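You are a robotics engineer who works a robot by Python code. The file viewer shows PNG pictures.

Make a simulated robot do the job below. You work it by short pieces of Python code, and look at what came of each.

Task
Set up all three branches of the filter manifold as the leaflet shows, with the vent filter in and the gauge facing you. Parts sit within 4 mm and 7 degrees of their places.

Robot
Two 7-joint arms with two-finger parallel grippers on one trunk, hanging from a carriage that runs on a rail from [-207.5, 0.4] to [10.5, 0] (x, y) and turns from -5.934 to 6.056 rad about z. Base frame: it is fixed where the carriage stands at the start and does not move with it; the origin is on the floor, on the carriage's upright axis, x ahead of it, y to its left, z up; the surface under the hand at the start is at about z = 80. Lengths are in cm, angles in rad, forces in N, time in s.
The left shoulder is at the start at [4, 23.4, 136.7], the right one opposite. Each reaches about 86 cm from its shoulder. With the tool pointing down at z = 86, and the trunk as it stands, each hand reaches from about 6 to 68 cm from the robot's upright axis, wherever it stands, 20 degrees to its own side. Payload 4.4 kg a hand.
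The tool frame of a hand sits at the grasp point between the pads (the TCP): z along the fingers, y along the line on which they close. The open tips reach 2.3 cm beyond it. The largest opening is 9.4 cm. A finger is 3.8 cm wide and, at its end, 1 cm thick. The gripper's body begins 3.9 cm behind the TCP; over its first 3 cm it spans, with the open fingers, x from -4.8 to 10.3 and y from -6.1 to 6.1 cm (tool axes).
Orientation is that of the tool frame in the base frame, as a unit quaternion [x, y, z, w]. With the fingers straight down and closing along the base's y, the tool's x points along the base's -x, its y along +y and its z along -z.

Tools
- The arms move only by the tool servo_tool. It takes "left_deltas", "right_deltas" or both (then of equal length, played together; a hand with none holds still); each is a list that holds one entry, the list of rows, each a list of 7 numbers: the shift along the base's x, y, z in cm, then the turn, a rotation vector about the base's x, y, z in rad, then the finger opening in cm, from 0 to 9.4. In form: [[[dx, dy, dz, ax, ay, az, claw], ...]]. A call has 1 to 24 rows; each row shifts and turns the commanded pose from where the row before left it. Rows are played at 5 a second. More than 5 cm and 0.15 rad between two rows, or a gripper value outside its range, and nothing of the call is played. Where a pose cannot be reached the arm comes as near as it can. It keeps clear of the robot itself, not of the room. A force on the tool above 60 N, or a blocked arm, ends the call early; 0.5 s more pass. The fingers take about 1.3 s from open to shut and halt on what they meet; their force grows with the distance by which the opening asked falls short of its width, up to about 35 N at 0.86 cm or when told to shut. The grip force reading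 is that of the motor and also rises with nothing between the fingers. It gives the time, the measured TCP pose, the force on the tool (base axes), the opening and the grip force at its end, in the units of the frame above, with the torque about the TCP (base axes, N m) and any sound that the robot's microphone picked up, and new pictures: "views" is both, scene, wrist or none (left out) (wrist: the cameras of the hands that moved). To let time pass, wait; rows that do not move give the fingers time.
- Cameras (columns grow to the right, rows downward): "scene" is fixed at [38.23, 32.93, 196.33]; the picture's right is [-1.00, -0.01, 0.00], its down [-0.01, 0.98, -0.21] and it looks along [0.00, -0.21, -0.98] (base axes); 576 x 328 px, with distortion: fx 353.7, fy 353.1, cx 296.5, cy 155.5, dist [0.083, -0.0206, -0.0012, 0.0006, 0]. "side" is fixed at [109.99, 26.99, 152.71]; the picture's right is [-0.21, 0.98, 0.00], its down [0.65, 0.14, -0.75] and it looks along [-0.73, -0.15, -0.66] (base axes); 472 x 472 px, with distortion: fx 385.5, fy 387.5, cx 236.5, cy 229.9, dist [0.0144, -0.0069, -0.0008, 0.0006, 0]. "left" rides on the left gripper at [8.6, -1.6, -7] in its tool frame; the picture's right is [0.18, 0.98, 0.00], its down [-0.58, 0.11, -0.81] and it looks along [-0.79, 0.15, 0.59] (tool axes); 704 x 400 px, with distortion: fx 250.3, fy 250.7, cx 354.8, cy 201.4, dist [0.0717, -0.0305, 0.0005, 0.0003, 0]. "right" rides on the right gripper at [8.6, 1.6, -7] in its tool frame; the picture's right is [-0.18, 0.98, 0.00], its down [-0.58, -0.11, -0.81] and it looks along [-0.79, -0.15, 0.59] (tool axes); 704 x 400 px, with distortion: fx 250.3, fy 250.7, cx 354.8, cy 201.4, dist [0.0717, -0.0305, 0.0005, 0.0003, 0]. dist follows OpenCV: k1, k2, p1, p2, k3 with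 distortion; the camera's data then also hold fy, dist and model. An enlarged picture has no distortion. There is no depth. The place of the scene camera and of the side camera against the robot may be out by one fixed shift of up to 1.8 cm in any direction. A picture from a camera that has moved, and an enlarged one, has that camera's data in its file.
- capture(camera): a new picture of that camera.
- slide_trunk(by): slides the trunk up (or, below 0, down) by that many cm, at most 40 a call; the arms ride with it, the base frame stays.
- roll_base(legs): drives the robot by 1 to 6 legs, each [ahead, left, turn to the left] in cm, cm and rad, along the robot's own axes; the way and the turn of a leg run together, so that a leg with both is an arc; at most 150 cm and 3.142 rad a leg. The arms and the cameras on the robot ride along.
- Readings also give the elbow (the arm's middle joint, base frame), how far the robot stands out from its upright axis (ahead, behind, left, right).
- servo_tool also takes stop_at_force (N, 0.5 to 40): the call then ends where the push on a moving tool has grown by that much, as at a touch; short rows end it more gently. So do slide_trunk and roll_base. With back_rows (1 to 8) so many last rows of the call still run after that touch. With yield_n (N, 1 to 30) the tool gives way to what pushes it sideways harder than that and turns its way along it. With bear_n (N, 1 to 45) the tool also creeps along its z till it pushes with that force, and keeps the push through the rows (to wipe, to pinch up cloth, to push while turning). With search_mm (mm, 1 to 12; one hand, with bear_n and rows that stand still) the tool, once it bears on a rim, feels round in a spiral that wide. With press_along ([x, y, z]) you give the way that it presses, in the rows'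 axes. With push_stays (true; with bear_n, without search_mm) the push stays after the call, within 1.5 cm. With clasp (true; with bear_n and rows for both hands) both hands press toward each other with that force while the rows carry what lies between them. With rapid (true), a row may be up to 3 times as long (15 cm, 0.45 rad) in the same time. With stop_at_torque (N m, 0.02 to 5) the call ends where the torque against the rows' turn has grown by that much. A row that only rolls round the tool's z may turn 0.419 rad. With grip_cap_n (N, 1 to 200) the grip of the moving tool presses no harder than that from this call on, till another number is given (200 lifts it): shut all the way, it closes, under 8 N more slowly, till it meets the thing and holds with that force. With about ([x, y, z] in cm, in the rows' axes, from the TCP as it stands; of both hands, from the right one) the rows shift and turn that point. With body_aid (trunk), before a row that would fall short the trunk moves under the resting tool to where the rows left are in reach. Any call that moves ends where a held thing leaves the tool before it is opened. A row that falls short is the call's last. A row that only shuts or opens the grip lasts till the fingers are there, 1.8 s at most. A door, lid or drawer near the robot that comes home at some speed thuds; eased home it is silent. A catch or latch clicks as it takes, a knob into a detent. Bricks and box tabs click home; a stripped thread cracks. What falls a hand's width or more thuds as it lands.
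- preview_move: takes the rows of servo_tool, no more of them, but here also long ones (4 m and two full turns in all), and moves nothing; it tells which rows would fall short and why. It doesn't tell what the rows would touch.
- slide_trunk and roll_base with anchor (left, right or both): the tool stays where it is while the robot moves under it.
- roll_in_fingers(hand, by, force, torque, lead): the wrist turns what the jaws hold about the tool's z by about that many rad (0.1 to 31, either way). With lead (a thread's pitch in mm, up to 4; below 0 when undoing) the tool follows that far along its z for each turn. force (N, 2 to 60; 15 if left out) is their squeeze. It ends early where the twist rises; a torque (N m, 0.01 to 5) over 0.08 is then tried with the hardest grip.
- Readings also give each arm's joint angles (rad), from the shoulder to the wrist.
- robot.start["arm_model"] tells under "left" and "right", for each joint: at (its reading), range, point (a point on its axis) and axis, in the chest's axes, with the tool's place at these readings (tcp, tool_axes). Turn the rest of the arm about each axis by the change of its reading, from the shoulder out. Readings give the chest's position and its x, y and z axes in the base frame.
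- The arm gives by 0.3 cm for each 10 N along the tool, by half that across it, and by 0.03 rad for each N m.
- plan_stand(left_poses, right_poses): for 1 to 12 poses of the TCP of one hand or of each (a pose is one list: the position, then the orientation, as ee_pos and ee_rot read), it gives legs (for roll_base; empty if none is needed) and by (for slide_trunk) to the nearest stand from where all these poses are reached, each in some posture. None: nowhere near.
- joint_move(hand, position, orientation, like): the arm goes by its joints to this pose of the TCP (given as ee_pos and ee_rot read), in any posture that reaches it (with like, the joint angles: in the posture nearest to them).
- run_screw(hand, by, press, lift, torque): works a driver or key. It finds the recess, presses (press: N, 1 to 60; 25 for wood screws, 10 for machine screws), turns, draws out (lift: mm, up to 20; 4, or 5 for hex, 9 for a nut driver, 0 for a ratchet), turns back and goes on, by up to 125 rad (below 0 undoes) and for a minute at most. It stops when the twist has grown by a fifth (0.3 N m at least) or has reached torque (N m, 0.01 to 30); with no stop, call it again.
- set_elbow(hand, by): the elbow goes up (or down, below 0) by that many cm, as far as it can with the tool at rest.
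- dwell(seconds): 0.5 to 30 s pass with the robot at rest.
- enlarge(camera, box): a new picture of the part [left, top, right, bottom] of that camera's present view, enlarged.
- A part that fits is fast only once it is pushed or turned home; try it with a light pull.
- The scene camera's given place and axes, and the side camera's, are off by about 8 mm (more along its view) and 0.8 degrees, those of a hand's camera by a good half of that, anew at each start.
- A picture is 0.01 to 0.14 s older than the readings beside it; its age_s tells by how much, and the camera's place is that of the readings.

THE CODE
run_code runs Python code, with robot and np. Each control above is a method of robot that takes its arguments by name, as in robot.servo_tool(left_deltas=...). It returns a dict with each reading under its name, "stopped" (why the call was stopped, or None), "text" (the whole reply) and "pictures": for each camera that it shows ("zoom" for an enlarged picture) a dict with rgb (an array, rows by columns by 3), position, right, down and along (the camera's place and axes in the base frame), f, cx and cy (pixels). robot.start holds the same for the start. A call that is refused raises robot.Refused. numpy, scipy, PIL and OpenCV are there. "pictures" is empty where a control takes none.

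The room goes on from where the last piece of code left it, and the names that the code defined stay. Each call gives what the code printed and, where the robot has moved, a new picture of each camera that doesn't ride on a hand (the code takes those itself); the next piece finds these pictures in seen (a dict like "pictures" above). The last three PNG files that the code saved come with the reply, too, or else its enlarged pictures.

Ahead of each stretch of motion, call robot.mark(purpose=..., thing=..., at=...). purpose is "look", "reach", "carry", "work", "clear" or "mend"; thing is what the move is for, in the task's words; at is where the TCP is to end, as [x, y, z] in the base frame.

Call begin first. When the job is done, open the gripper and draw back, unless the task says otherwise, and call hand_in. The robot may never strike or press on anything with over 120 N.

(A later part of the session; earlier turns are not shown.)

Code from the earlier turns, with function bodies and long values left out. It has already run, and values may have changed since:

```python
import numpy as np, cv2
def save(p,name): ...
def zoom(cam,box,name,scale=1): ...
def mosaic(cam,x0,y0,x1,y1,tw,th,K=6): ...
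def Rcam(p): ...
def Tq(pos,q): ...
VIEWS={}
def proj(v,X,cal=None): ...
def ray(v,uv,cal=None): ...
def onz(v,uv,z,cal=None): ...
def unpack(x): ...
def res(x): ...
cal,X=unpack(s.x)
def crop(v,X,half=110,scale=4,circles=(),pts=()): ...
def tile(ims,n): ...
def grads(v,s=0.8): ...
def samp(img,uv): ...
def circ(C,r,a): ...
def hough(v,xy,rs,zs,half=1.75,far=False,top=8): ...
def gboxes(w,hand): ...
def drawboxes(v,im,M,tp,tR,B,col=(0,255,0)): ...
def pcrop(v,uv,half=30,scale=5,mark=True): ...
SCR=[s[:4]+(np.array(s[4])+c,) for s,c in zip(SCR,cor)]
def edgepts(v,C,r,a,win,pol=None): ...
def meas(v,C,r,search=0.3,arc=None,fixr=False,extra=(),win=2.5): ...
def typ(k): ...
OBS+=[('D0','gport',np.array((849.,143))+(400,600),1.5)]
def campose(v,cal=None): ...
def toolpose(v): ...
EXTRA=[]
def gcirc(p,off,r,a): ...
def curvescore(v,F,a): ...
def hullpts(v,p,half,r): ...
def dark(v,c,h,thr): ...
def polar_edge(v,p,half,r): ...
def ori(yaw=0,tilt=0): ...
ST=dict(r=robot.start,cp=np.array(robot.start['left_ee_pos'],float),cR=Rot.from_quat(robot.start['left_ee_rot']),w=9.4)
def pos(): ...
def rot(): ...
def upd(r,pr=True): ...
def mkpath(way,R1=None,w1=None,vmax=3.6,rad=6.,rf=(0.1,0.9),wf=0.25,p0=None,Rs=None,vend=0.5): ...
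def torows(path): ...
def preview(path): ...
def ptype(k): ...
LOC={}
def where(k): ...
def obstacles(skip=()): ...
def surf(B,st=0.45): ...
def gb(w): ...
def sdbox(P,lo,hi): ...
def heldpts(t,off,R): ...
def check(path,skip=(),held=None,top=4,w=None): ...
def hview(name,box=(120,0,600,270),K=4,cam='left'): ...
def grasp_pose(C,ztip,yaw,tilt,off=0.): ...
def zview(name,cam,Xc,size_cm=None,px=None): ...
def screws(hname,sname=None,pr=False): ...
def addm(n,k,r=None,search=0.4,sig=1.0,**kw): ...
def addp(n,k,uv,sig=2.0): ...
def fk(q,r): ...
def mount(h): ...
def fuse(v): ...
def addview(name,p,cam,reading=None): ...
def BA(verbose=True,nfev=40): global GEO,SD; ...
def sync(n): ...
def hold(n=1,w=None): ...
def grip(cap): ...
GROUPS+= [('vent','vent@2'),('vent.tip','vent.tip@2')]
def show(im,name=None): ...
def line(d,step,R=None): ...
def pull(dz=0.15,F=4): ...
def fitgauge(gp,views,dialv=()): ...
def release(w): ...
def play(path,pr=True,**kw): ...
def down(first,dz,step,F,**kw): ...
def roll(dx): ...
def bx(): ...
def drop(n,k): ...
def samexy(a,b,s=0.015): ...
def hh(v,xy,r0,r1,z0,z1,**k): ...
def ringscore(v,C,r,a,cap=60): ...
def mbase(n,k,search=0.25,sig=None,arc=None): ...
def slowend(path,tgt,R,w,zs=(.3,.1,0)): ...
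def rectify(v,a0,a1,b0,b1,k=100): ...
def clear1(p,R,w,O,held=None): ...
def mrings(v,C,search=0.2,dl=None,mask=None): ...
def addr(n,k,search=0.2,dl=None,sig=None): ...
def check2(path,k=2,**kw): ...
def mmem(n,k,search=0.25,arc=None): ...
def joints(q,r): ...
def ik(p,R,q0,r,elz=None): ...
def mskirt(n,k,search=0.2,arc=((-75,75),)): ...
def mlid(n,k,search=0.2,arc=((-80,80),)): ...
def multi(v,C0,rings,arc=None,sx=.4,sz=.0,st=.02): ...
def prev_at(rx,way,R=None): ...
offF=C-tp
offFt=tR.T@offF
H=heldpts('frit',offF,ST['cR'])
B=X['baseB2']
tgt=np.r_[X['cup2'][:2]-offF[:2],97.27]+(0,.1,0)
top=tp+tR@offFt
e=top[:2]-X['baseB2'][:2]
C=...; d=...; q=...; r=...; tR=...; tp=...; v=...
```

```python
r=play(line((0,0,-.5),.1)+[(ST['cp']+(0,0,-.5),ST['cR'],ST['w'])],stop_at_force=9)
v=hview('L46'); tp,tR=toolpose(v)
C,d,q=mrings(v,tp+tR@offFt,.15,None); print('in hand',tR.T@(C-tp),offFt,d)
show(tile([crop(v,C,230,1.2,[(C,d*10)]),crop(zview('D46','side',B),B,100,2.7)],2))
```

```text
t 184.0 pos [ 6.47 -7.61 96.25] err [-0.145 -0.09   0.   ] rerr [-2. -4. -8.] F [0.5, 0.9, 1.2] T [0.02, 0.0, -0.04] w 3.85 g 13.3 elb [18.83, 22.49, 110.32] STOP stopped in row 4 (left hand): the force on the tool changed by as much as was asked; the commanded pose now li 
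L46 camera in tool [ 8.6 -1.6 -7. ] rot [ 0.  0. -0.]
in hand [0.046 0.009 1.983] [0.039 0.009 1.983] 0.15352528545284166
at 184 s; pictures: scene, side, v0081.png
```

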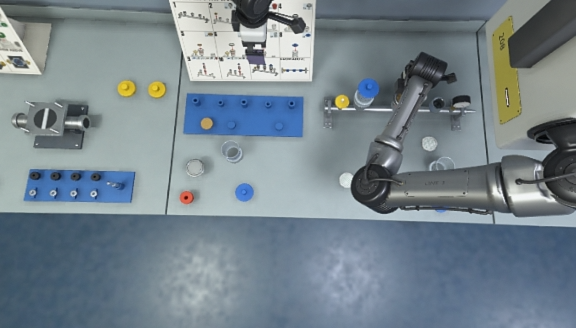

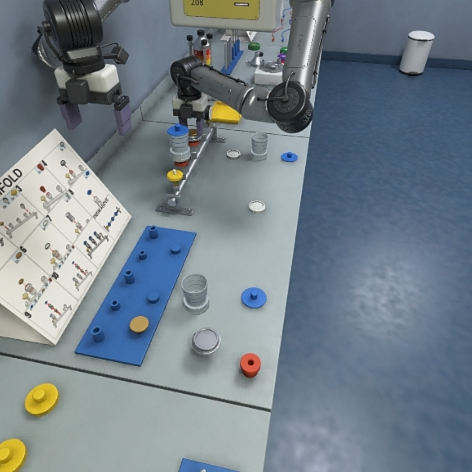

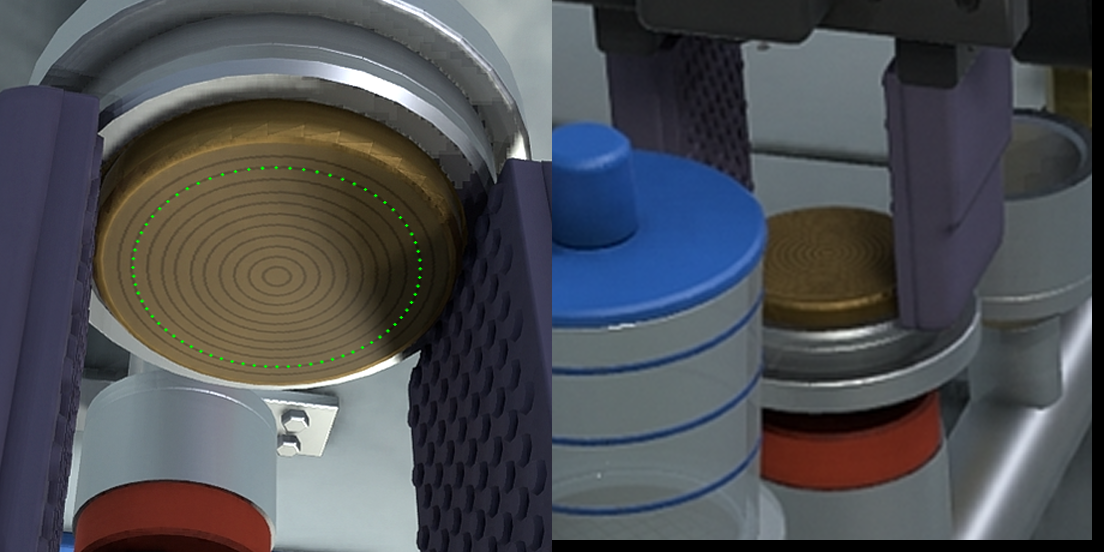

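```python
LOC['fritB']=np.r_[X['cup2'][:2],94.3]
M=X['mem1.top']; tgt=np.r_[M[:2],86.6]+(0.05,.1,0)
sv=ST['w']; ST['w']=4.9
p=mkpath([ST['cp']+(0,0,3.0),(9.0,6,98.5),np.r_[M[:2]+(-1,-.5),91],tgt],ori(0),5.9,vmax=3.6,rad=[1.8,7,3],wf=.3)
c=check2(p,2,top=6); pv=preview(p); print(len(p),c,pv); ST['w']=sv
if c[0][1]>1 and 'every' in pv:
    robot.mark(purpose='clear',thing='frit of branch 2',at=[6.5,-7.6,99.0])
    release(4.9)
    robot.mark(purpose='reach',thing='membrane for branch 2',at=[float(M[0]),float(M[1]),82.5])
    play(p)
    v=hview('L47'); s=screws('L47')
    for k in('mem1.top','mem3.top'): X[k][2]=X['mem2.top'][2]
    ims=[mmem('L47','mem1.top')]
    zview('D47','side',M); ims+=[mmem('D47','mem1.top')]
    zview('D47b','side',B); ims+=[crop(VIEWS['D47b'],B,100,2)]
    show(tile(ims+s,6)[:,:2000])
```

```text
14 [('fritB', 2.27), ('baseM', 2.59), ('mem1', 3.45), ('lid2', 4.56), ('fun2', 4.81), ('stop3', 5.02)] every row is in reach
t 184.8 pos [ 6.47 -7.61 96.24] err [-0.145 -0.09  -0.01 ] rerr [ 0. -4. -8.] F [-0.5, -0.1, -0.4] T [-0.01, -0.01, -0.05] w 4.88 g 0.0 elb [18.83, 22.49, 110.32]  
t 188.0 pos [21.71 16.04 86.71] err [-0.086  0.038  0.11 ] rerr [ -2.  -4. -10.] F [-0.2, 0.6, 0.0] T [0.0, -0.01, 0.03] w 5.87 g 0.0 elb [15.99, 45.13, 117.19]  
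L47 camera in tool [ 8.6 -1.6 -7. ] rot [-0.  0. -0.]
screw -2 [-0.5   0.25] 3.49
screw 1 [-0.5   0.25] 3.52
screw 2 [-0.5  0.5] 3.94
L47 mem1.top shift [0.056 0.062] r 2.12 q 0.55
D47 mem1.top shift [0.022 0.016] r 2.12 q 0.74
at 188 s; pictures: scene, side, v0082.png
```

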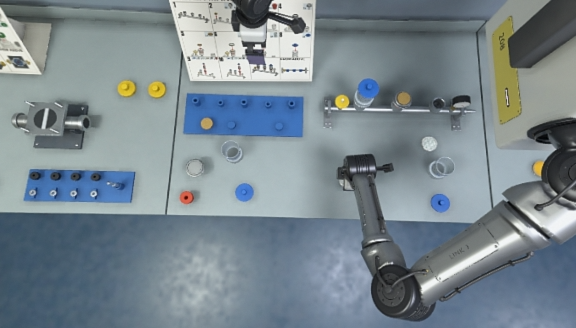

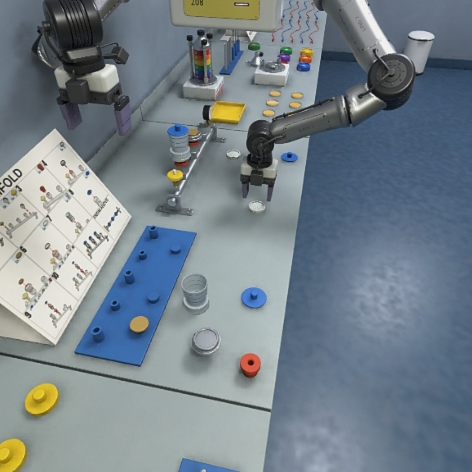

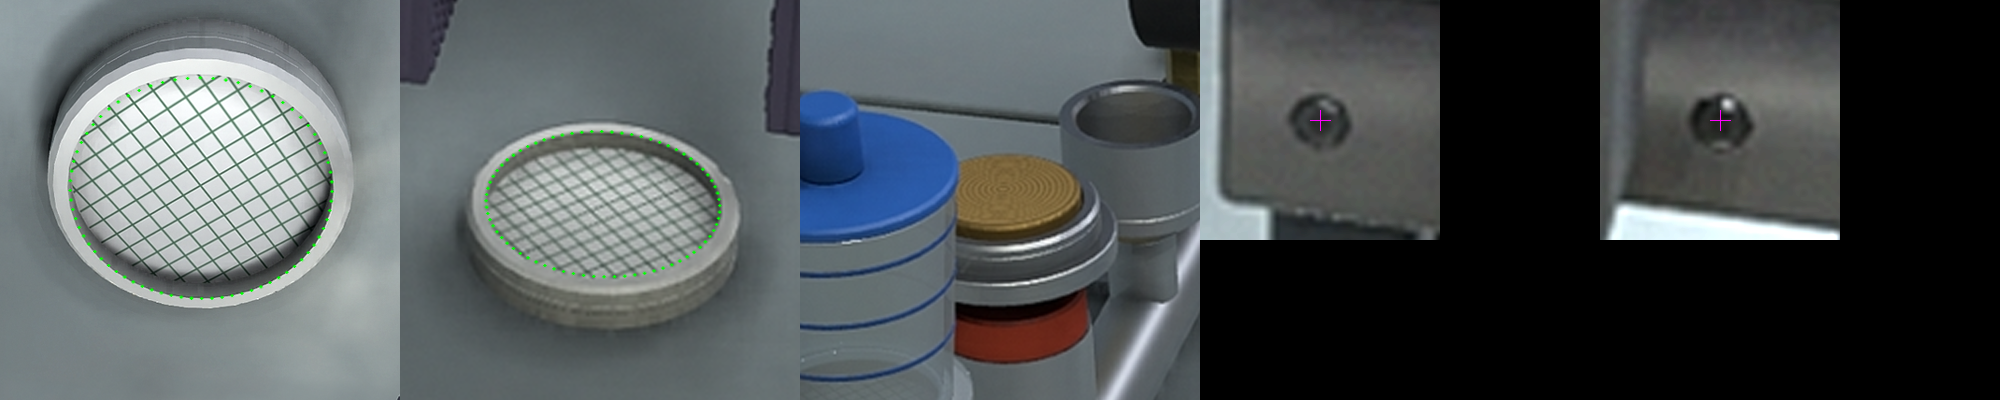

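```python
OBS[:]=[o for o in OBS if not(o[1]=='mem1.top' and o[0] not in('L47','D47'))]
BA(False); tp=toolpose(VIEWS['L47'])[0]; M=X['mem1.top']; off=tp-ST['cp']; print(tp,M,off)
g=np.r_[M[:2],82.55]-off*np.array([.7,.7,.5])
play(mkpath([g+(0,0,.9)],vmax=1.8))
r=play([(g+(0,0,z),ori(0),5.9) for z in(.5,.2,0)],stop_at_force=5)
grip(15)
v=hview('L48'); s=screws('L48'); X['mem@48']=M.copy(); GROUPS.append(('mem1.top','mem@48'))
ims=[mmem('L48','mem@48')]
zview('D48','side',M); ims+=[mmem('D48','mem@48',arc=[(-50,50),(130,230)])]
BA(False); tp,tR=toolpose(v); offM=X['mem@48']-tp; offMt=tR.T@offM; print(tp,offM)
show(tile(ims,2))
```

```text
[21.733 15.982 86.726] [21.784 15.932 80.897] [-0.063 -0.02   0.126]
t 189.0 pos [21.73 15.82 83.58] err [-0.098 -0.127  0.193] rerr [ -4.  -4. -10.] F [0.4, 0.1, 0.2] T [-0.03, 0.01, 0.01] w 5.87 g 0.1 elb [15.57, 43.99, 115.33]  
t 190.0 pos [21.71 15.79 82.45] err [-0.118 -0.157 -0.037] rerr [ -2.  -4. -10.] F [0.0, 0.2, -0.4] T [0.01, 0.01, 0.02] w 5.87 g 0.2 elb [15.58, 43.7, 115.3]  
t 191.2 pos [21.71 15.78 82.45] err [-0.118 -0.167 -0.037] rerr [ -2.  -4. -10.] F [0.5, 0.4, -0.1] T [-0.03, 0.03, 0.01] w 4.95 g 13.4 elb [15.58, 43.7, 115.3]  
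L48 camera in tool [ 8.6 -1.6 -7. ] rot [-0.  0. -0.]
screw -2 [ 0.75 -0.25] 3.43
screw 1 [0.75 0.  ] 3.57
screw 2 [0.5  0.25] 3.84
L48 mem@48 shift [ 0.074 -0.065] r 2.12 q 0.51
D48 mem@48 shift [-0.005 -0.061] r 2.12 q 0.71
[21.737 15.892 82.543] [ 0.067 -0.011 -1.633]
at 191 s; pictures: scene, side, v0083.png
```

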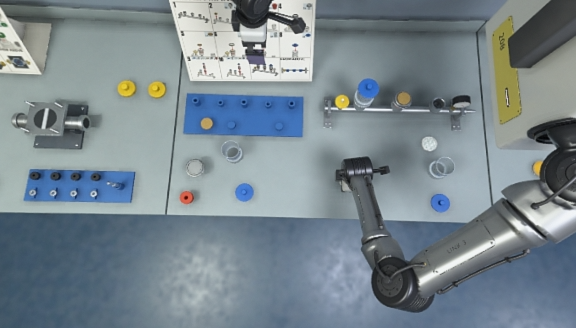

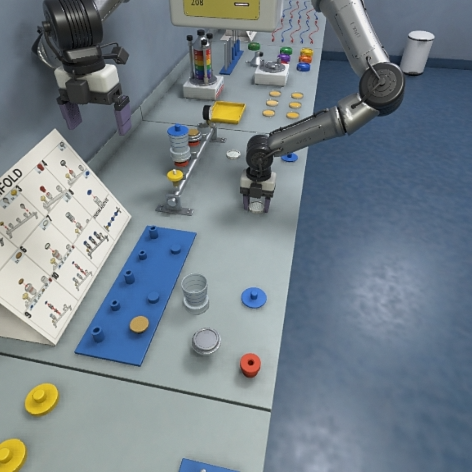

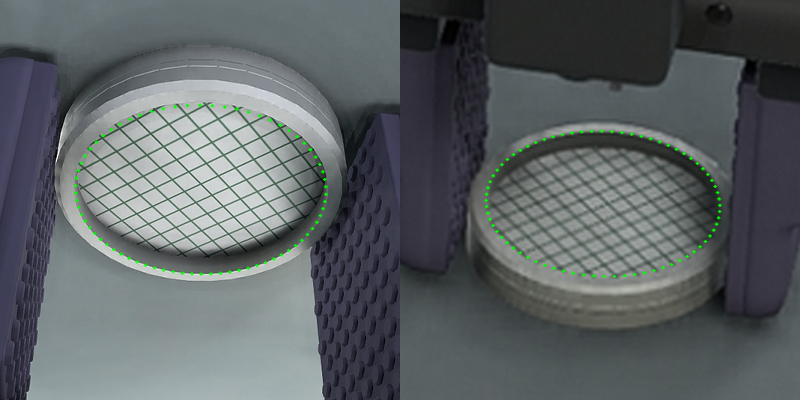

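```python
LOC['mem1']=None; H=heldpts('mem',offM+(0,0,-.12),ST['cR'])
B=X['baseB2']
tgt=np.r_[B[:2]-offM[:2],B[2]+1.8-offM[2]]+(.08,.1,0)
p=mkpath([ST['cp']+(-.5,-.3,7),(9.0,6.5,99.0),tgt+(0,0,2.0),tgt+(0,0,.4)],ori(0),vmax=3.6,rad=[4,7,1.4]); p=slowend(p,tgt,ori(0),0.,zs=(.12,0))
c=check2(p,2,held=H,w=4.95,top=6); pv=preview(p); print(len(p),c,pv)
if c[0][1]>.3 and c[2][1]>2 and 'every' in pv:
    robot.mark(purpose='carry',thing='membrane for branch 2',at=[6.47,-7.57,96.55])
    play(p)
    v=hview('L49'); s=screws('L49'); tp,tR=toolpose(v); X['mem@49']=tp+tR@offMt
    C,r_,q=meas(v,X['mem@49'],2.39,.12,fixr=True,extra=[(0,2.12)],win=1.5); print('in hand',tR.T@(C-tp),offMt,q)
    ims=[crop(v,C,250,.8,[(C,2.39),(C,2.12)]),addm('L49','cup2.top',2.09,search=.25,arc=[(-55,55)],fixr=True,sig=1.5),mbase('L49','baseB2',search=.25,arc=[(-70,70)])]
    ims+=[crop(zview('D49','side',B),B,100,2,[(B,2.39),(C,2.39)])]
    show(tile(ims,4))
```

```text
16 [('fritB', 0.66), ('baseM', 0.87), ('stop3', 3.32), ('lid2', 4.32), ('cup2', 4.42), ('fun2', 4.52)] every row is in reach
t 194.9 pos [ 6.46 -7.67 97.45] err [-0.06  -0.204  0.019] rerr [ -2.  -4. -10.] F [0.0, -0.7, -0.9] T [0.01, -0.05, 0.0] w 4.95 g 13.5 elb [19.13, 22.36, 110.88]  
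L49 camera in tool [ 8.6 -1.6 -7. ] rot [ 0.  0. -0.]
screw -2 [ 1.5  -1.25] 2.41
screw 1 [1.5 0.5] 2.7
screw 2 [1.25 0.  ] 2.78
in hand [-0.025 -0.007  1.633] [-0.059 -0.005  1.634] 0.9166666666666666
L49 cup2.top shift [ 0.013 -0.073] r 2.09 q 0.78
L49 baseB2 shift [ 0.004 -0.077] r 2.39 q 1.0
at 195 s; pictures: scene, side, v0084.png
```

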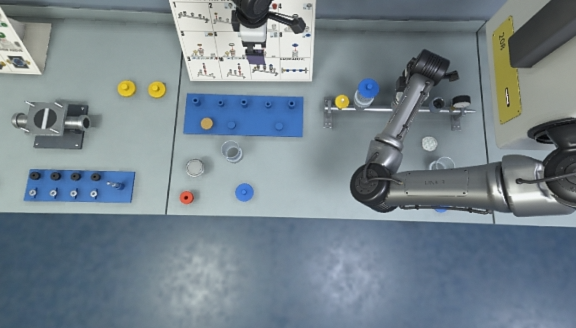

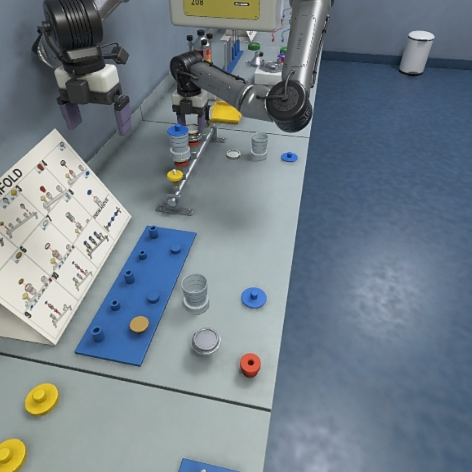

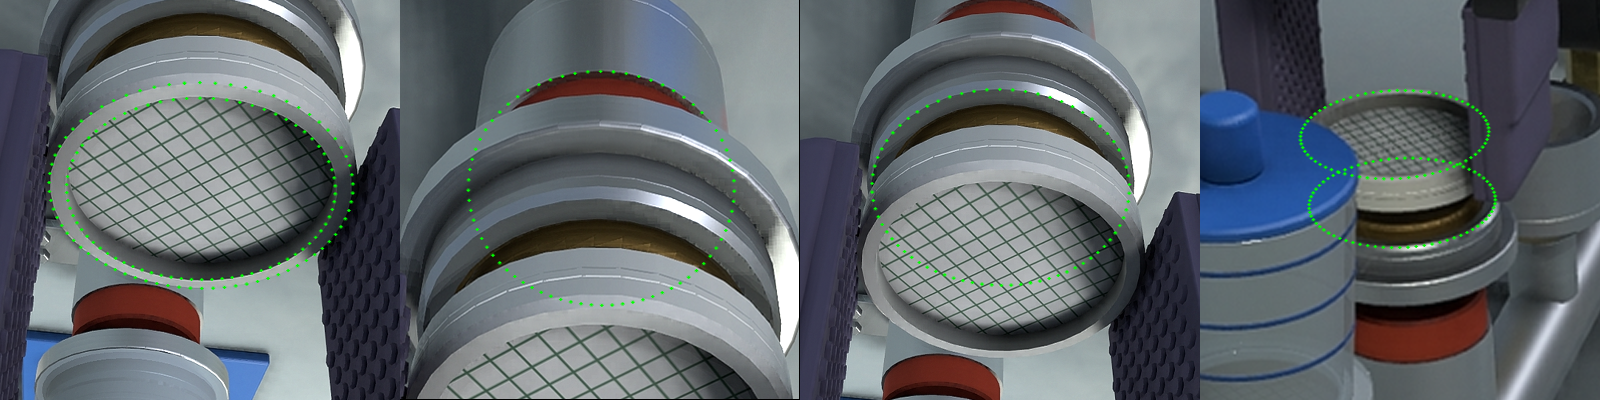

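```python
offMt=np.array([-0.03,-0.007,1.633])
BA(False); tp,tR=toolpose(VIEWS['L49']); top=tp+tR@offMt; e=top[:2]-X['baseB2'][:2]
print('tool',tp,'cp',ST['cp'],'top',top,'base',X['baseB2'],'err',e)
if np.linalg.norm(e)<.3:
    robot.mark(purpose='work',thing='membrane onto the frit of branch 2',at=[6.47,-7.57,96.55])
    r=down(ST['cp']+np.r_[-0.8*e,-.3],1.1,.12,5)
    v=hview('L50'); s=screws('L50'); tp,tR=toolpose(v); X['mem@50']=tp+tR@offMt
    C,r_,q=meas(v,X['mem@50'],2.39,.12,fixr=True,extra=[(0,2.12)],win=1.5); print('in hand',tR.T@(C-tp),offMt,q)
    ims=[crop(v,C,250,.8,[(C,2.39),(C,2.12)]),addm('L50','cup2.top',2.09,search=.25,arc=[(-50,50)],fixr=True,sig=1.5)]
    ims+=[crop(zview('D50','side',B),B,100,2,[(B+(0,0,.91),2.39)])]
    BA(False); tp,tR=toolpose(v); print('mem top - base top',tp+tR@offMt-X['baseB2'])
    show(tile(ims,4))
```

```text
tool [ 6.467 -7.55  97.548] cp [ 6.52  -7.466 97.431] top [ 6.507 -7.563 95.915] base [ 6.506 -7.583 93.997] err [0.   0.02]
t 197.5 pos [ 6.46 -7.62 96.55] err [-0.059 -0.138 -0.001] rerr [ -2.  -4. -10.] F [-0.1, 0.5, 0.5] T [-0.03, -0.02, -0.01] w 4.95 g 14.0 elb [18.64, 22.32, 110.41] STOP stopped in row 11 (left hand): the force on the tool changed by as much as was asked; the commanded pose now l 
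L50 camera in tool [ 8.6 -1.6 -7. ] rot [-0.  0. -0.]
screw -2 [ 0. -1.] 2.22
screw 1 [-0.25  1.  ] 2.56
screw 2 [-0.25  1.  ] 2.7
in hand [ 0.001 -0.002  1.633] [-0.03  -0.007  1.633] 0.38333333333333336
L50 cup2.top shift [-0.071 -0.013] r 2.09 q 0.96
mem top - base top [ 0.079 -0.046  0.914]
at 197 s; pictures: scene, side, v0085.png
```

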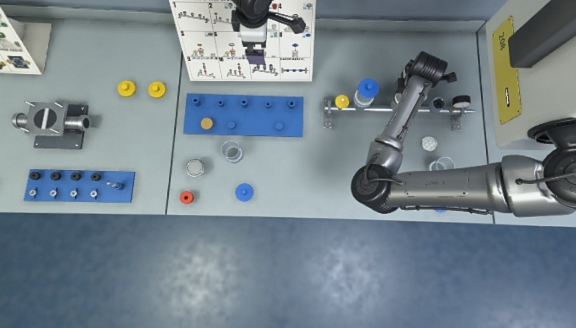

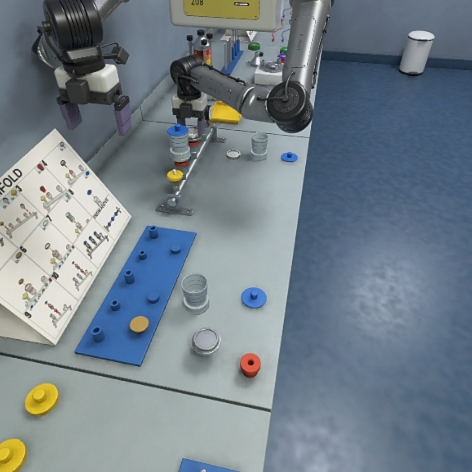

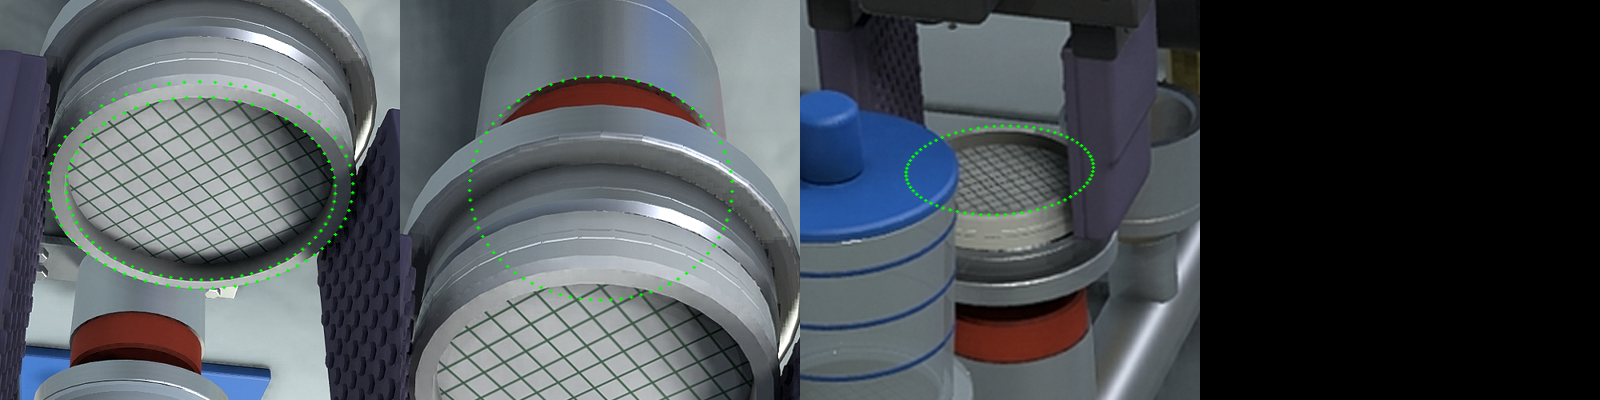

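```python
M3=X['mem3.top']
for yaw in(0,-15,15,-30,30):
    print(yaw,check([(np.r_[M3[:2],82.5],ori(yaw),5.9)],top=5))
print(check([(np.r_[X['fun3'][:2],87.0],ori(0),6.8)],top=5))
for rx in (-4,-2,0,2): print(rx,prev_at(rx,[(25+rx,8,98),(59.3,8.1,93.5),(59.3,8.1,86.8)])[:200])
for rx in (-8,-6,-4,-2): print(rx,prev_at(rx,[(25+rx,8,98),(55.2,20.8,88),(55.2,20.8,83)])[:200])
for rx in (-12,-10,-8,-6,-4): print(rx,'cup2',prev_at(rx,[(10+rx+12,5,103),(6.5,-7.57,105.5),(6.5,-7.57,100)])[:200])
```

```text
0 [('mem3', 0.45), ('fun3', 1.09), ('cup3', 3.34), ('gaugeA', 4.33), ('gauge', 4.39)]
-15 [('mem3', 0.45), ('fun3', 0.61), ('cup3', 2.94), ('tube', 4.34), ('gaugeA', 5.12)]
15 [('mem3', 0.45), ('fun3', 1.29), ('bracket', 2.77), ('cup3', 3.03), ('gaugeA', 3.29)]
-30 [('mem3', 0.45), ('fun3', 0.97), ('cup3', 2.65), ('tube', 4.3), ('bracket', 4.99)]
30 [('mem3', 0.45), ('fun3', 0.86), ('gaugeB', 1.04), ('gauge', 1.73), ('gport', 1.91)]
[('fun3', 0.51), ('mem3', 4.29), ('lid3', 5.05), ('bracket', 11.03), ('cup3', 12.23)]
-4 every row is in reach
-2 every row is in reach
0 every row is in reach
2 every row is in reach
-8 every row is in reach
-6 every row is in reach
-4 every row is in reach
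-2 every row is in reach
-12 cup2 every row is in reach
-10 cup2 every row is in reach
-8 cup2 every row is in reach
-6 cup2 left hand would fall short: row 7 (row 7: the arm would meet the robot's body; short by 0.8 cm and 0.0 rad; another posture of the arm reaches the last pose; with body_aid the robot looks for a place 
-4 cup2 left hand would fall short: row 7, 8 (row 7: the arm would meet the robot's body; short by 1.8 cm and 0.0 rad; another posture of the arm reaches the last pose; with body_aid the robot looks for a pla
at 197 s; pictures: scene, side
```

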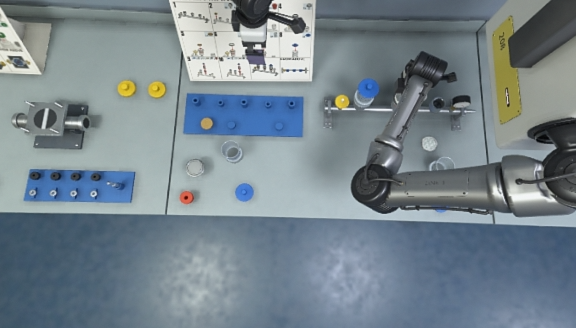

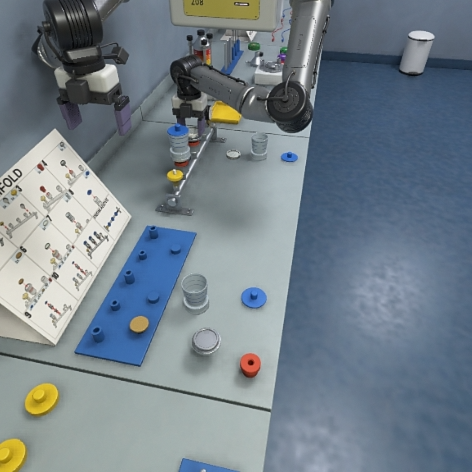

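```python
for rx in (-12,-11,-10,-9): print(rx,'lid',prev_at(rx,[(25+rx,8,98),(55.2,20.8,88),(55.2,20.8,83)])[:200])
LOC['mem1']=np.r_[X['cup2'][:2],94.8]
DX=10.0
F=X['fun1']; tgt=np.r_[F[0]-DX,F[1]+.15,93.5]
way=[ST['cp']+(0,0,3.2),(9.5,6,99.2),(28,8,96),tgt]
sv=ST['w']; ST['w']=5.9
p=mkpath(way,ori(0),7.0,vmax=4.0,rad=[1.8,7,9],wf=.3)
c1=check2(p,2,top=6); pv=preview(p); print(len(p),c1,pv)
cp=ST['cp'].copy(); ST['cp']=tgt.copy(); ST['w']=7.0; ST['shift']=np.array([DX,0,0])
c2=check([(tgt+(DX*t,0,0),ori(0),7.0) for t in (.3,.6,1)],top=6); print(c2)
print(check([(np.r_[F[:2],87],ori(0),6.8)],top=6))
ST['cp'],ST['w']=cp,sv; ST['shift']=0
if c1[0][1]>1.2 and c2[0][1]>2 and 'every' in pv:
    robot.mark(purpose='clear',thing='membrane of branch 2',at=[6.5,-7.6,99.5])
    release(5.9)
    robot.mark(purpose='reach',thing='funnel for branch 2',at=[float(F[0]),float(F[1]),87.0])
    play(p); roll(DX); ST['cR']=ori(0)
    v=hview('L51'); v['ps']=np.array([3,2,1,1,1,1.]); s=screws('L51')
    ims=[addm('L51','fun1',search=.5,fixr=True,sig=1.5)]
    zview('D51','side',F-(0,0,3)); ims+=[addm('D51','fun1',search=.2,fixr=True)]
    zview('D51b','side',B); ims+=[crop(VIEWS['D51b'],B,100,2)]
    show(cv2.resize(v['rgb'],None,fx=.5,fy=.5,interpolation=cv2.INTER_AREA)); show(tile(ims+s,6)[:,:2000])
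```

```text
-12 lid left hand would fall short: row 14, 15, 16 (row 14: the arm is stretched; short by 1.1 cm and 0.0 rad; the last pose is in reach with the trunk moved by -20.0 cm; with body_aid the robot looks for a p
-11 lid left hand would fall short: row 14, 15, 16 (row 14: the arm is stretched; short by 0.3 cm and 0.0 rad; the last pose is in reach with the trunk moved by -5.0 cm; with body_aid the robot looks for a pl
-10 lid left hand would fall short: row 15, 16 (row 15: the arm is stretched; short by 1.2 cm and 0.0 rad; the last pose is in reach with the trunk moved by -15.0 cm; with body_aid the robot looks for a place
-9 lid left hand would fall short: row 16 (row 16: the arm is stretched; short by 0.6 cm and 0.0 rad; the last pose is in reach with the trunk moved by -15.0 cm; with body_aid the robot looks for a place fro
17 [('mem1', 2.26), ('fritB', 2.85), ('baseM', 3.15), ('lid2', 4.86), ('fun2', 5.12), ('stop3', 5.6)] every row is in reach
[('fun1', 3.78), ('base1', 9.13), ('RIGHT', 9.23), ('fritA', 11.19), ('lid1', 11.49), ('sock4', 14.63)]
[('fun1', 0.51), ('base1', 6.54), ('lid1', 6.86), ('fritA', 7.42), ('RIGHT', 12.15), ('sock2', 12.36)]
t 198.2 pos [ 6.51 -7.65 96.59] err [-0.009 -0.168  0.039] rerr [ -2.  -4. -10.] F [-0.4, 0.0, -0.5] T [-0.02, -0.02, -0.01] w 5.93 g 0.1 elb [18.64, 22.32, 110.41]  
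t 202.1 pos [49.21  8.34 93.52] err [-0.088  0.082  0.02 ] rerr [ -8.  -4. -10.] F [-0.3, 0.2, -0.4] T [0.0, -0.02, -0.02] w 7.01 g 0.1 elb [25.23, 28.18, 120.15]  
roll: t 203.5 robot [-2.46, 0.05, -0.002] chest [ -2.31  -0.17 136.56] turn [ 0.099 -0.3    0.   ] pos [59.1   8.26 93.59] err [-0.141  0.178  0.071] w 7.01 None []
L51 camera in tool [ 8.6 -1.6 -7. ] rot [ 0.  0. -0.]
screw -2 [-1.75  0.5 ] 2.66
screw 1 [-1.5   0.75] 2.9
screw 2 [-1.5  1. ] 3.09
L51 fun1 shift [-0.086  0.034] r 2.64 q 0.83
D51 fun1 shift [0.006 0.009] r 2.64 q 0.93
at 204 s; pictures: scene, side, v0086.png, v0087.png
```

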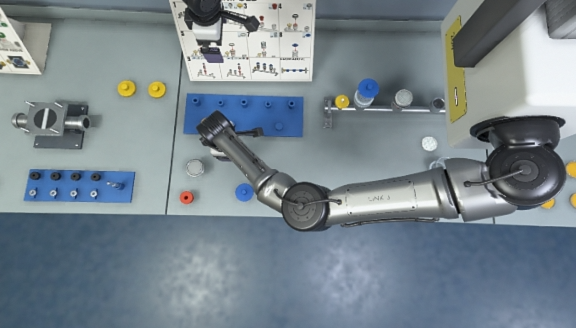

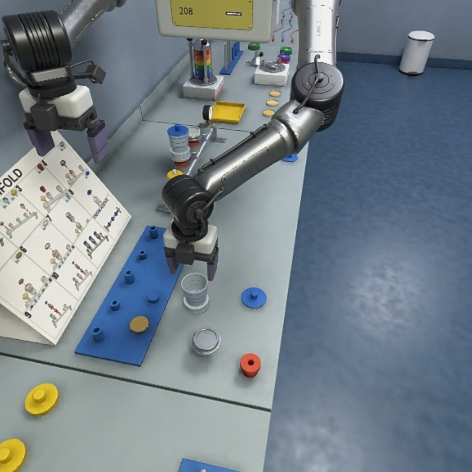

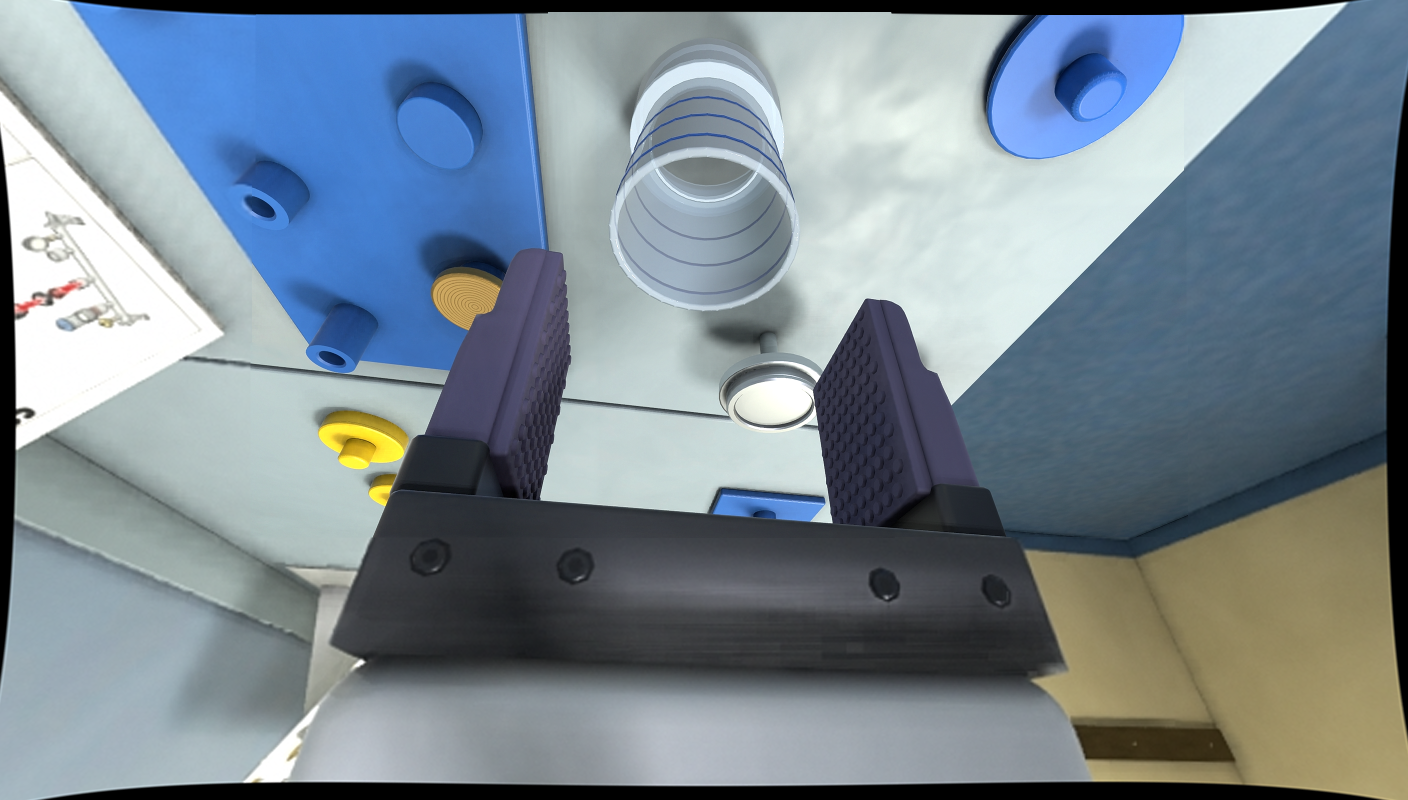

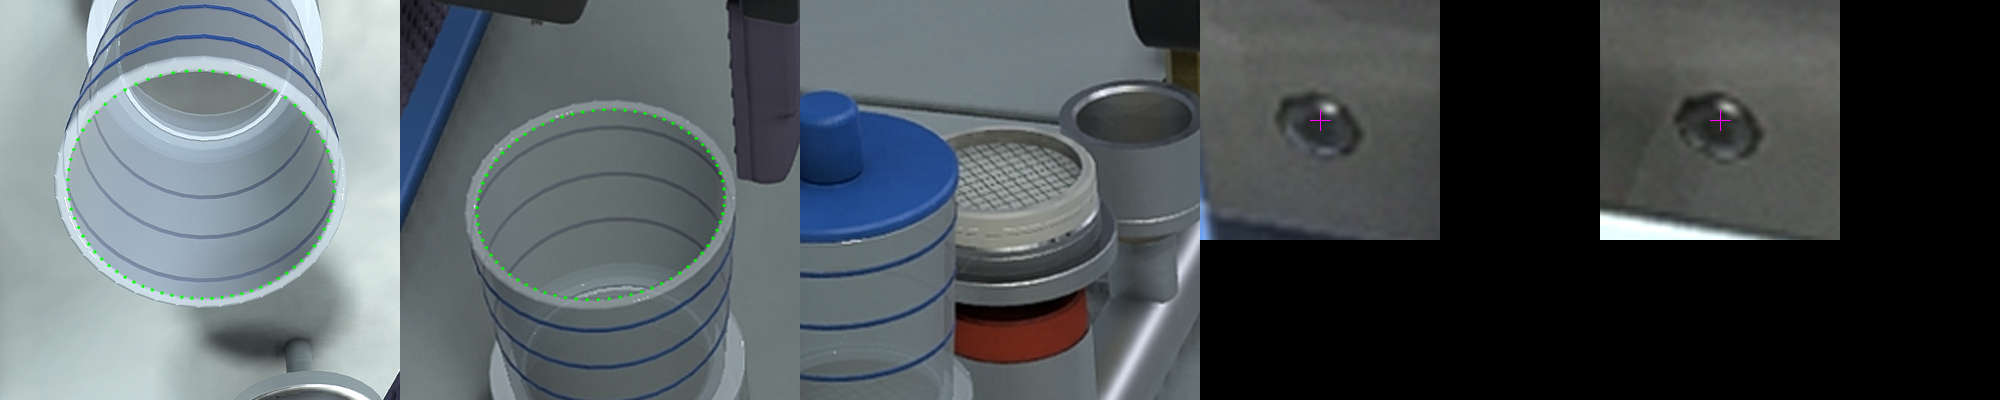

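```python
BA(False); tp=toolpose(VIEWS['L51'])[0]; F=X['fun1']; off=tp-ST['cp']; print(tp,F,off)
g=np.r_[F[:2],87.0]-off*np.array([.8,.7,.5])
play(mkpath([g+(0,0,2.5),g],w1=6.7,vmax=2.4,rad=2)); grip(22)
v=hview('L52'); s=screws('L52'); X['fun@52']=F.copy(); X['skirt@52']=F-(0,0,5.46); GROUPS.append(('fun1','fun@52'))
EXTRA.append(lambda Xd:(Xd['fun@52'][2]-Xd['skirt@52'][2]-5.46)/.01)
ims=[addm('L52','fun@52',search=.25,fixr=True,sig=1.5,arc=[(-70,70),(130,230)]),mskirt('L52','skirt@52')]
zview('D52','side',F-(0,0,3)); ims+=[mskirt('D52','skirt@52')]
BA(False); tp,tR=toolpose(v); offR=tR.T@(X['fun@52']-tp); offK=tR.T@(X['skirt@52']-tp); print(tp,offR,offK,X['fun@52'],X['skirt@52'])
show(tile(ims,3))
```

```text
[59.225  8.256 93.568] [59.296  8.112 87.443] [-0.015  0.174  0.049]
t 204.8 pos [59.12  8.32 87.01] err [-0.188  0.33   0.034] rerr [-8. -6. -8.] F [0.8, -0.4, -0.1] T [0.01, 0.0, -0.03] w 6.7 g 0.0 elb [34.06, 23.77, 117.36]  
t 206.0 pos [59.12  8.3  87.  ] err [-0.188  0.31   0.024] rerr [-8. -6. -8.] F [0.2, -0.3, 0.0] T [0.02, 0.0, -0.01] w 5.65 g 20.5 elb [34.06, 23.77, 117.36]  
L52 camera in tool [ 8.6 -1.6 -7. ] rot [-0.  0. -0.]
screw -2 [-2.   -0.75] 2.42
screw 1 [-2.5  0.5] 2.59
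screw 2 [-2.5   0.25] 2.85
L52 fun@52 shift [-0.05   0.191] r 2.64 q 0.54
L52 skirt@52 shift [-0.055  0.177] r 2.85 q 0.96
D52 skirt@52 shift [0.009 0.112] r 2.85 q 0.99
[59.164  8.237 87.003] [-0.148  0.008 -0.433] [-0.099  0.032  5.027] [59.31   8.247 87.437] [59.293  8.229 81.977]
at 206 s; pictures: scene, side, v0088.png
```

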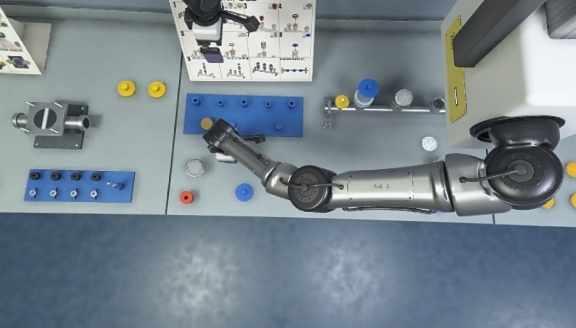

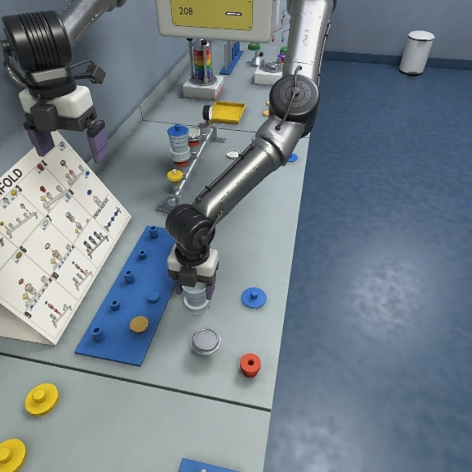

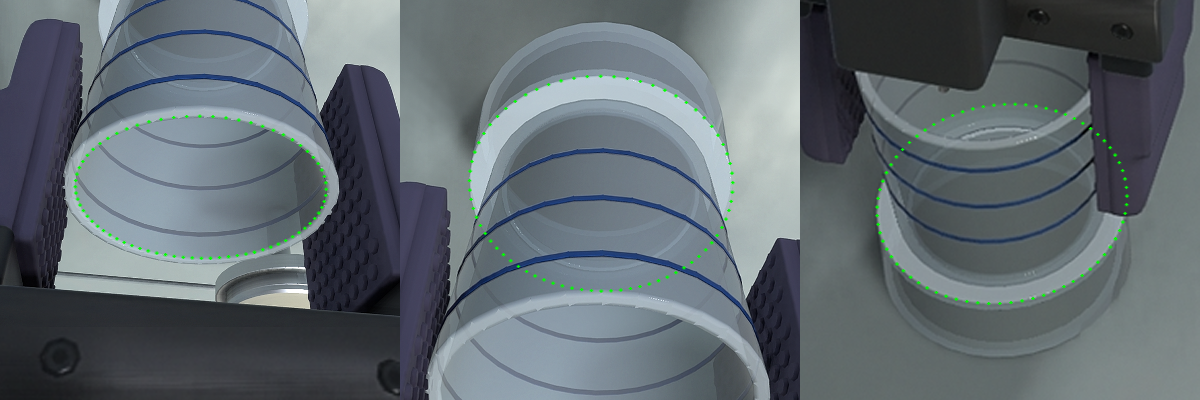

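```python
LOC['fun1']=None; H=heldpts('fun',X['fun@52']-tp,ST['cR'])
robot.mark(purpose='carry',thing='funnel for branch 2',at=[6.4,-7.57,100.25])
r=play(mkpath([ST['cp']+(0,0,6.0)],vmax=2.2))
r=roll(-8.1-bx()); ST['cR']=ori(0)
print(r['text'][-600:])
B=X['baseB2']
tgt=np.r_[B[:2]-(0.12,0.0),102.6]+(.06,.15,0)
for way in ([(30,7,97),(11,3,102.5),tgt+(0,0,1.6),tgt+(0,0,.4)],[(30,7,97),(14,4.5,100.5),(7.5,-0.5,104),tgt+(0,0,1.5),tgt+(0,0,.4)]):
    p=mkpath(way,ori(0),vmax=3.6,rad=[9,6,1.4] if len(way)==4 else [9,5,3,1.2]); p=slowend(p,tgt,ori(0),0.,zs=(.12,0))
    c=check(p,held=H,w=5.65,top=6); pv=preview(p); print(len(p),c,pv)
```

```text
t 207.3 pos [59.12  8.1  92.93] err [-0.188  0.11  -0.046] rerr [-8. -6. -8.] F [-0.3, -0.7, -0.4] T [-0.01, 0.0, 0.0] w 5.65 g 20.8 elb [35.27, 27.7, 120.44]  
roll: t 208.6 robot [-8.42, 0.22, -0.004] chest [ -8.12  -0.11 136.7 ] turn [ 0.001  0.4   -1.8  ] pos [53.29  8.06 92.75] err [-0.195  0.221 -0.201] w 5.65 None []
 1.23, -1.248, 0.775]
left_elbow: [29.5, 27.69, 120.24]
right_ee_pos: [52.67, -12.05, 118.6]
right_ee_rot: [0.003, 1.0, 0.0, -0.001]
right_contact_force: [0.3, 0.5, -0.4]
right_wrist_torque: [-0.03, 0.01, -0.03]
right_width: 9.39
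right_gripper_force: 0.1
right_joint angles: [1.119, 0.274, -0.833, 1.372, 0.967, -2.011, 0.791]
right_elbow: [29.55, -31.81, 122.67]
trunk travel left (down, up): [-50.4, 26.6]
robot x, y, heading: [-8.42, 0.22, -0.004]
stands out: [66.7, 9.4, 35.2, 39.7]
chest position: [-8.12, -0.11, 136.7]
chest axes: [[1.0, -0.006, -0.0004], [0.006, 1.0, 0.0], [0.0004, 0.0, 1.0]]
21 [('mem1', 0.66), ('fritB', 1.4), ('baseM', 1.52), ('lid2', 3.93), ('stop3', 4.0), ('fun2', 4.07)] every row is in reach
21 [('mem1', 0.66), ('fritB', 1.4), ('baseM', 1.52), ('stop3', 4.0), ('lid2', 4.48), ('fun2', 4.61)] every row is in reach
at 209 s; pictures: scene, side
```

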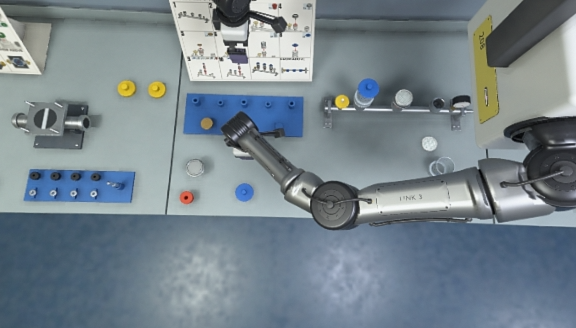

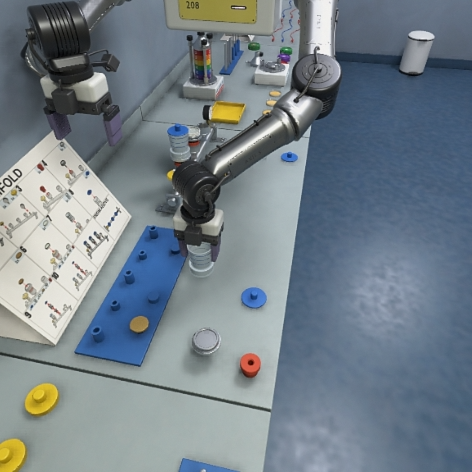

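```python
print(check(p[:-5],held=H,w=5.65,top=3))
for q in p[-10:]: print(np.round(q[0],2))
play(p)
v=hview('L53'); v['ps']=np.array([2,2,1,1,1,1.]); s=screws('L53'); tp,tR=toolpose(v)
K,_,q1=meas(v,tp+tR@offK,2.85,.12,arc=[(-75,75)],fixr=True,extra=[(0,2.4)],win=1.5); Rm,_,q2=meas(v,tp+tR@offR,2.64,.12,arc=[(-70,70),(130,230)],fixr=True)
print('in hand',tR.T@(K-tp),offK,tR.T@(Rm-tp),offR,q1,q2)
X['flB2']=np.r_[B[:2],X['flB1'][2]]; LOC['flB2']=None
ims=[crop(v,K,250,.8,[(K,2.85)]),addm('L53','cup2.top',2.09,search=.3,arc=[(-60,60)],fixr=True,sig=1.5),crop(v,B,200,1,[(X['flB2'],2.9),(B,2.39)])]
ims+=[crop(zview('D53','side',B+(0,0,3)),B+(0,0,3),130,1.54,[(B+(0,0,.91),2.39),(K,2.85)])]
show(tile(ims,4)); show(tile(s,3))
```

```text
[('mem1', 1.88), ('fritB', 2.51), ('baseM', 2.77)]
[16.72  4.82 99.96]
[ 13.56   3.7  100.98]
[ 10.76   2.   102.25]
[  8.35  -0.19 103.52]
[  7.06  -3.37 104.04]
[  6.67  -5.95 104.08]
[  6.45  -7.37 103.59]
[  6.44  -7.44 103.  ]
[  6.44  -7.44 102.72]
[  6.44  -7.44 102.6 ]
t 213.0 pos [  6.34  -7.25 102.58] err [-0.101  0.187 -0.02 ] rerr [ -6.  -6. -10.] F [0.5, -0.3, -0.7] T [-0.02, 0.0, 0.02] w 5.65 g 20.7 elb [27.18, 18.02, 116.13]  
L53 camera in tool [ 8.6 -1.6 -7. ] rot [ 0.  0. -0.]
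screw -2 [1.25 1.25] 2.44
screw 1 [ 0.5  -1.75] 1.94
screw 2 [ 0.25 -2.75] 1.26
in hand [-0.084  0.032  5.027] [-0.099  0.032  5.027] [-0.132  0.004 -0.433] [-0.148  0.008 -0.433] 0.9866666666666667 0.6416666666666667
L53 cup2.top shift [0.257 0.36 ] r 2.09 q 0.53
at 213 s; pictures: scene, side, v0089.png, v0090.png
```

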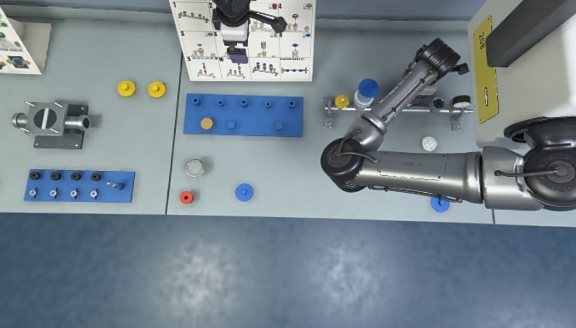

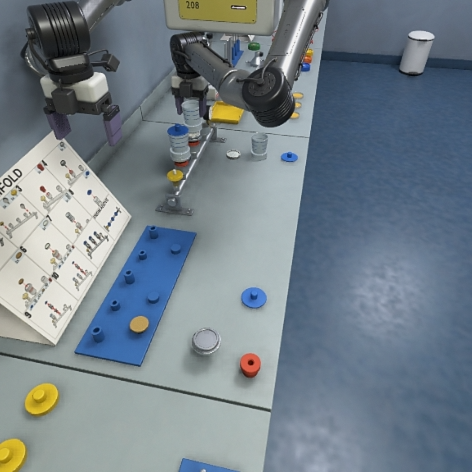

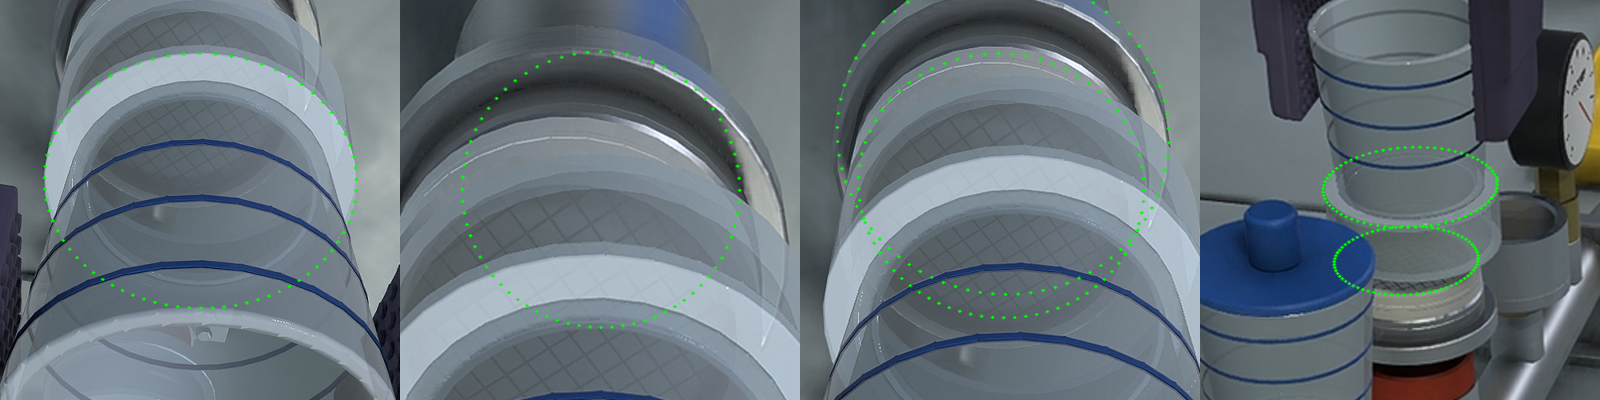

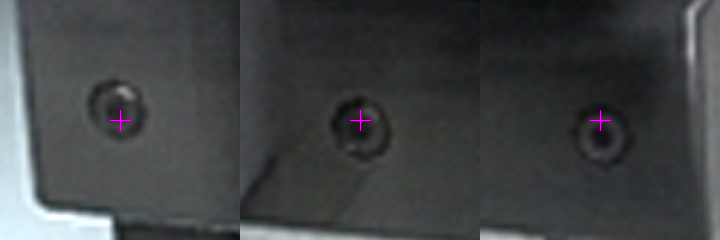

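```python
drop('L53','cup2.top'); SCR[:]=[s for s in SCR if s[1]!='L53']
print([o[:2] for o in OBS if o[1]=='flB1'], X['flB1'])
samexy('flB2','baseB2',.015); GROUPS.append(('flB1','flB2','flB3'))
X['skirt@53']=K.copy(); X['fun@53']=Rm.copy()
def tie(key,view,off,s=.02): EXTRA.append(lambda Xd:(toolpose(VIEWS[view])[1].T@(Xd[key]-toolpose(VIEWS[view])[0])-off)/s)
tie('skirt@53','L53',np.array([-.09,.032,5.027])); tie('fun@53','L53',np.array([-.14,.006,-.433]))
ims=[addm('L53','flB2',2.9,search=.25,arc=[(-65,65)],fixr=True,sig=1.5),mskirt('L53','skirt@53'),mskirt('D53','skirt@53',arc=((-40,75),)),addm('D53','fun@53',search=.2,fixr=True,arc=[(-70,70)])]
show(tile(ims,4))
BA(False); tp,tR=toolpose(v); K=X['skirt@53']; ax=(X['fun@53']-K)/5.46; bot=K-2.0*ax
print('tool',tp,'cp',ST['cp'],'skirt',K,'axis',ax,'bottom',bot,'base',X['baseB2'],X['flB2'])
```

```text
[('L25', 'flB1'), ('L28', 'flB1'), ('L29', 'flB1')] [18.546 -7.595 92.603]
L53 flB2 shift [ 0.222 -0.001] r 2.9 q 0.85
L53 skirt@53 shift [-0. -0.] r 2.85 q 0.99
D53 skirt@53 shift [-0.07  0.05] r 2.85 q 0.93
D53 fun@53 shift [ 0.065 -0.091] r 2.64 q 0.56
tool [  6.189  -7.271 102.53 ] cp [  6.441  -7.437 102.6  ] skirt [ 6.305 -7.264 97.505] axis [ 0.005 -0.002  0.999] bottom [ 6.295 -7.26  95.506] base [ 6.513 -7.587 93.998] [ 6.515 -7.589 92.613]
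at 213 s; pictures: v0091.png
```

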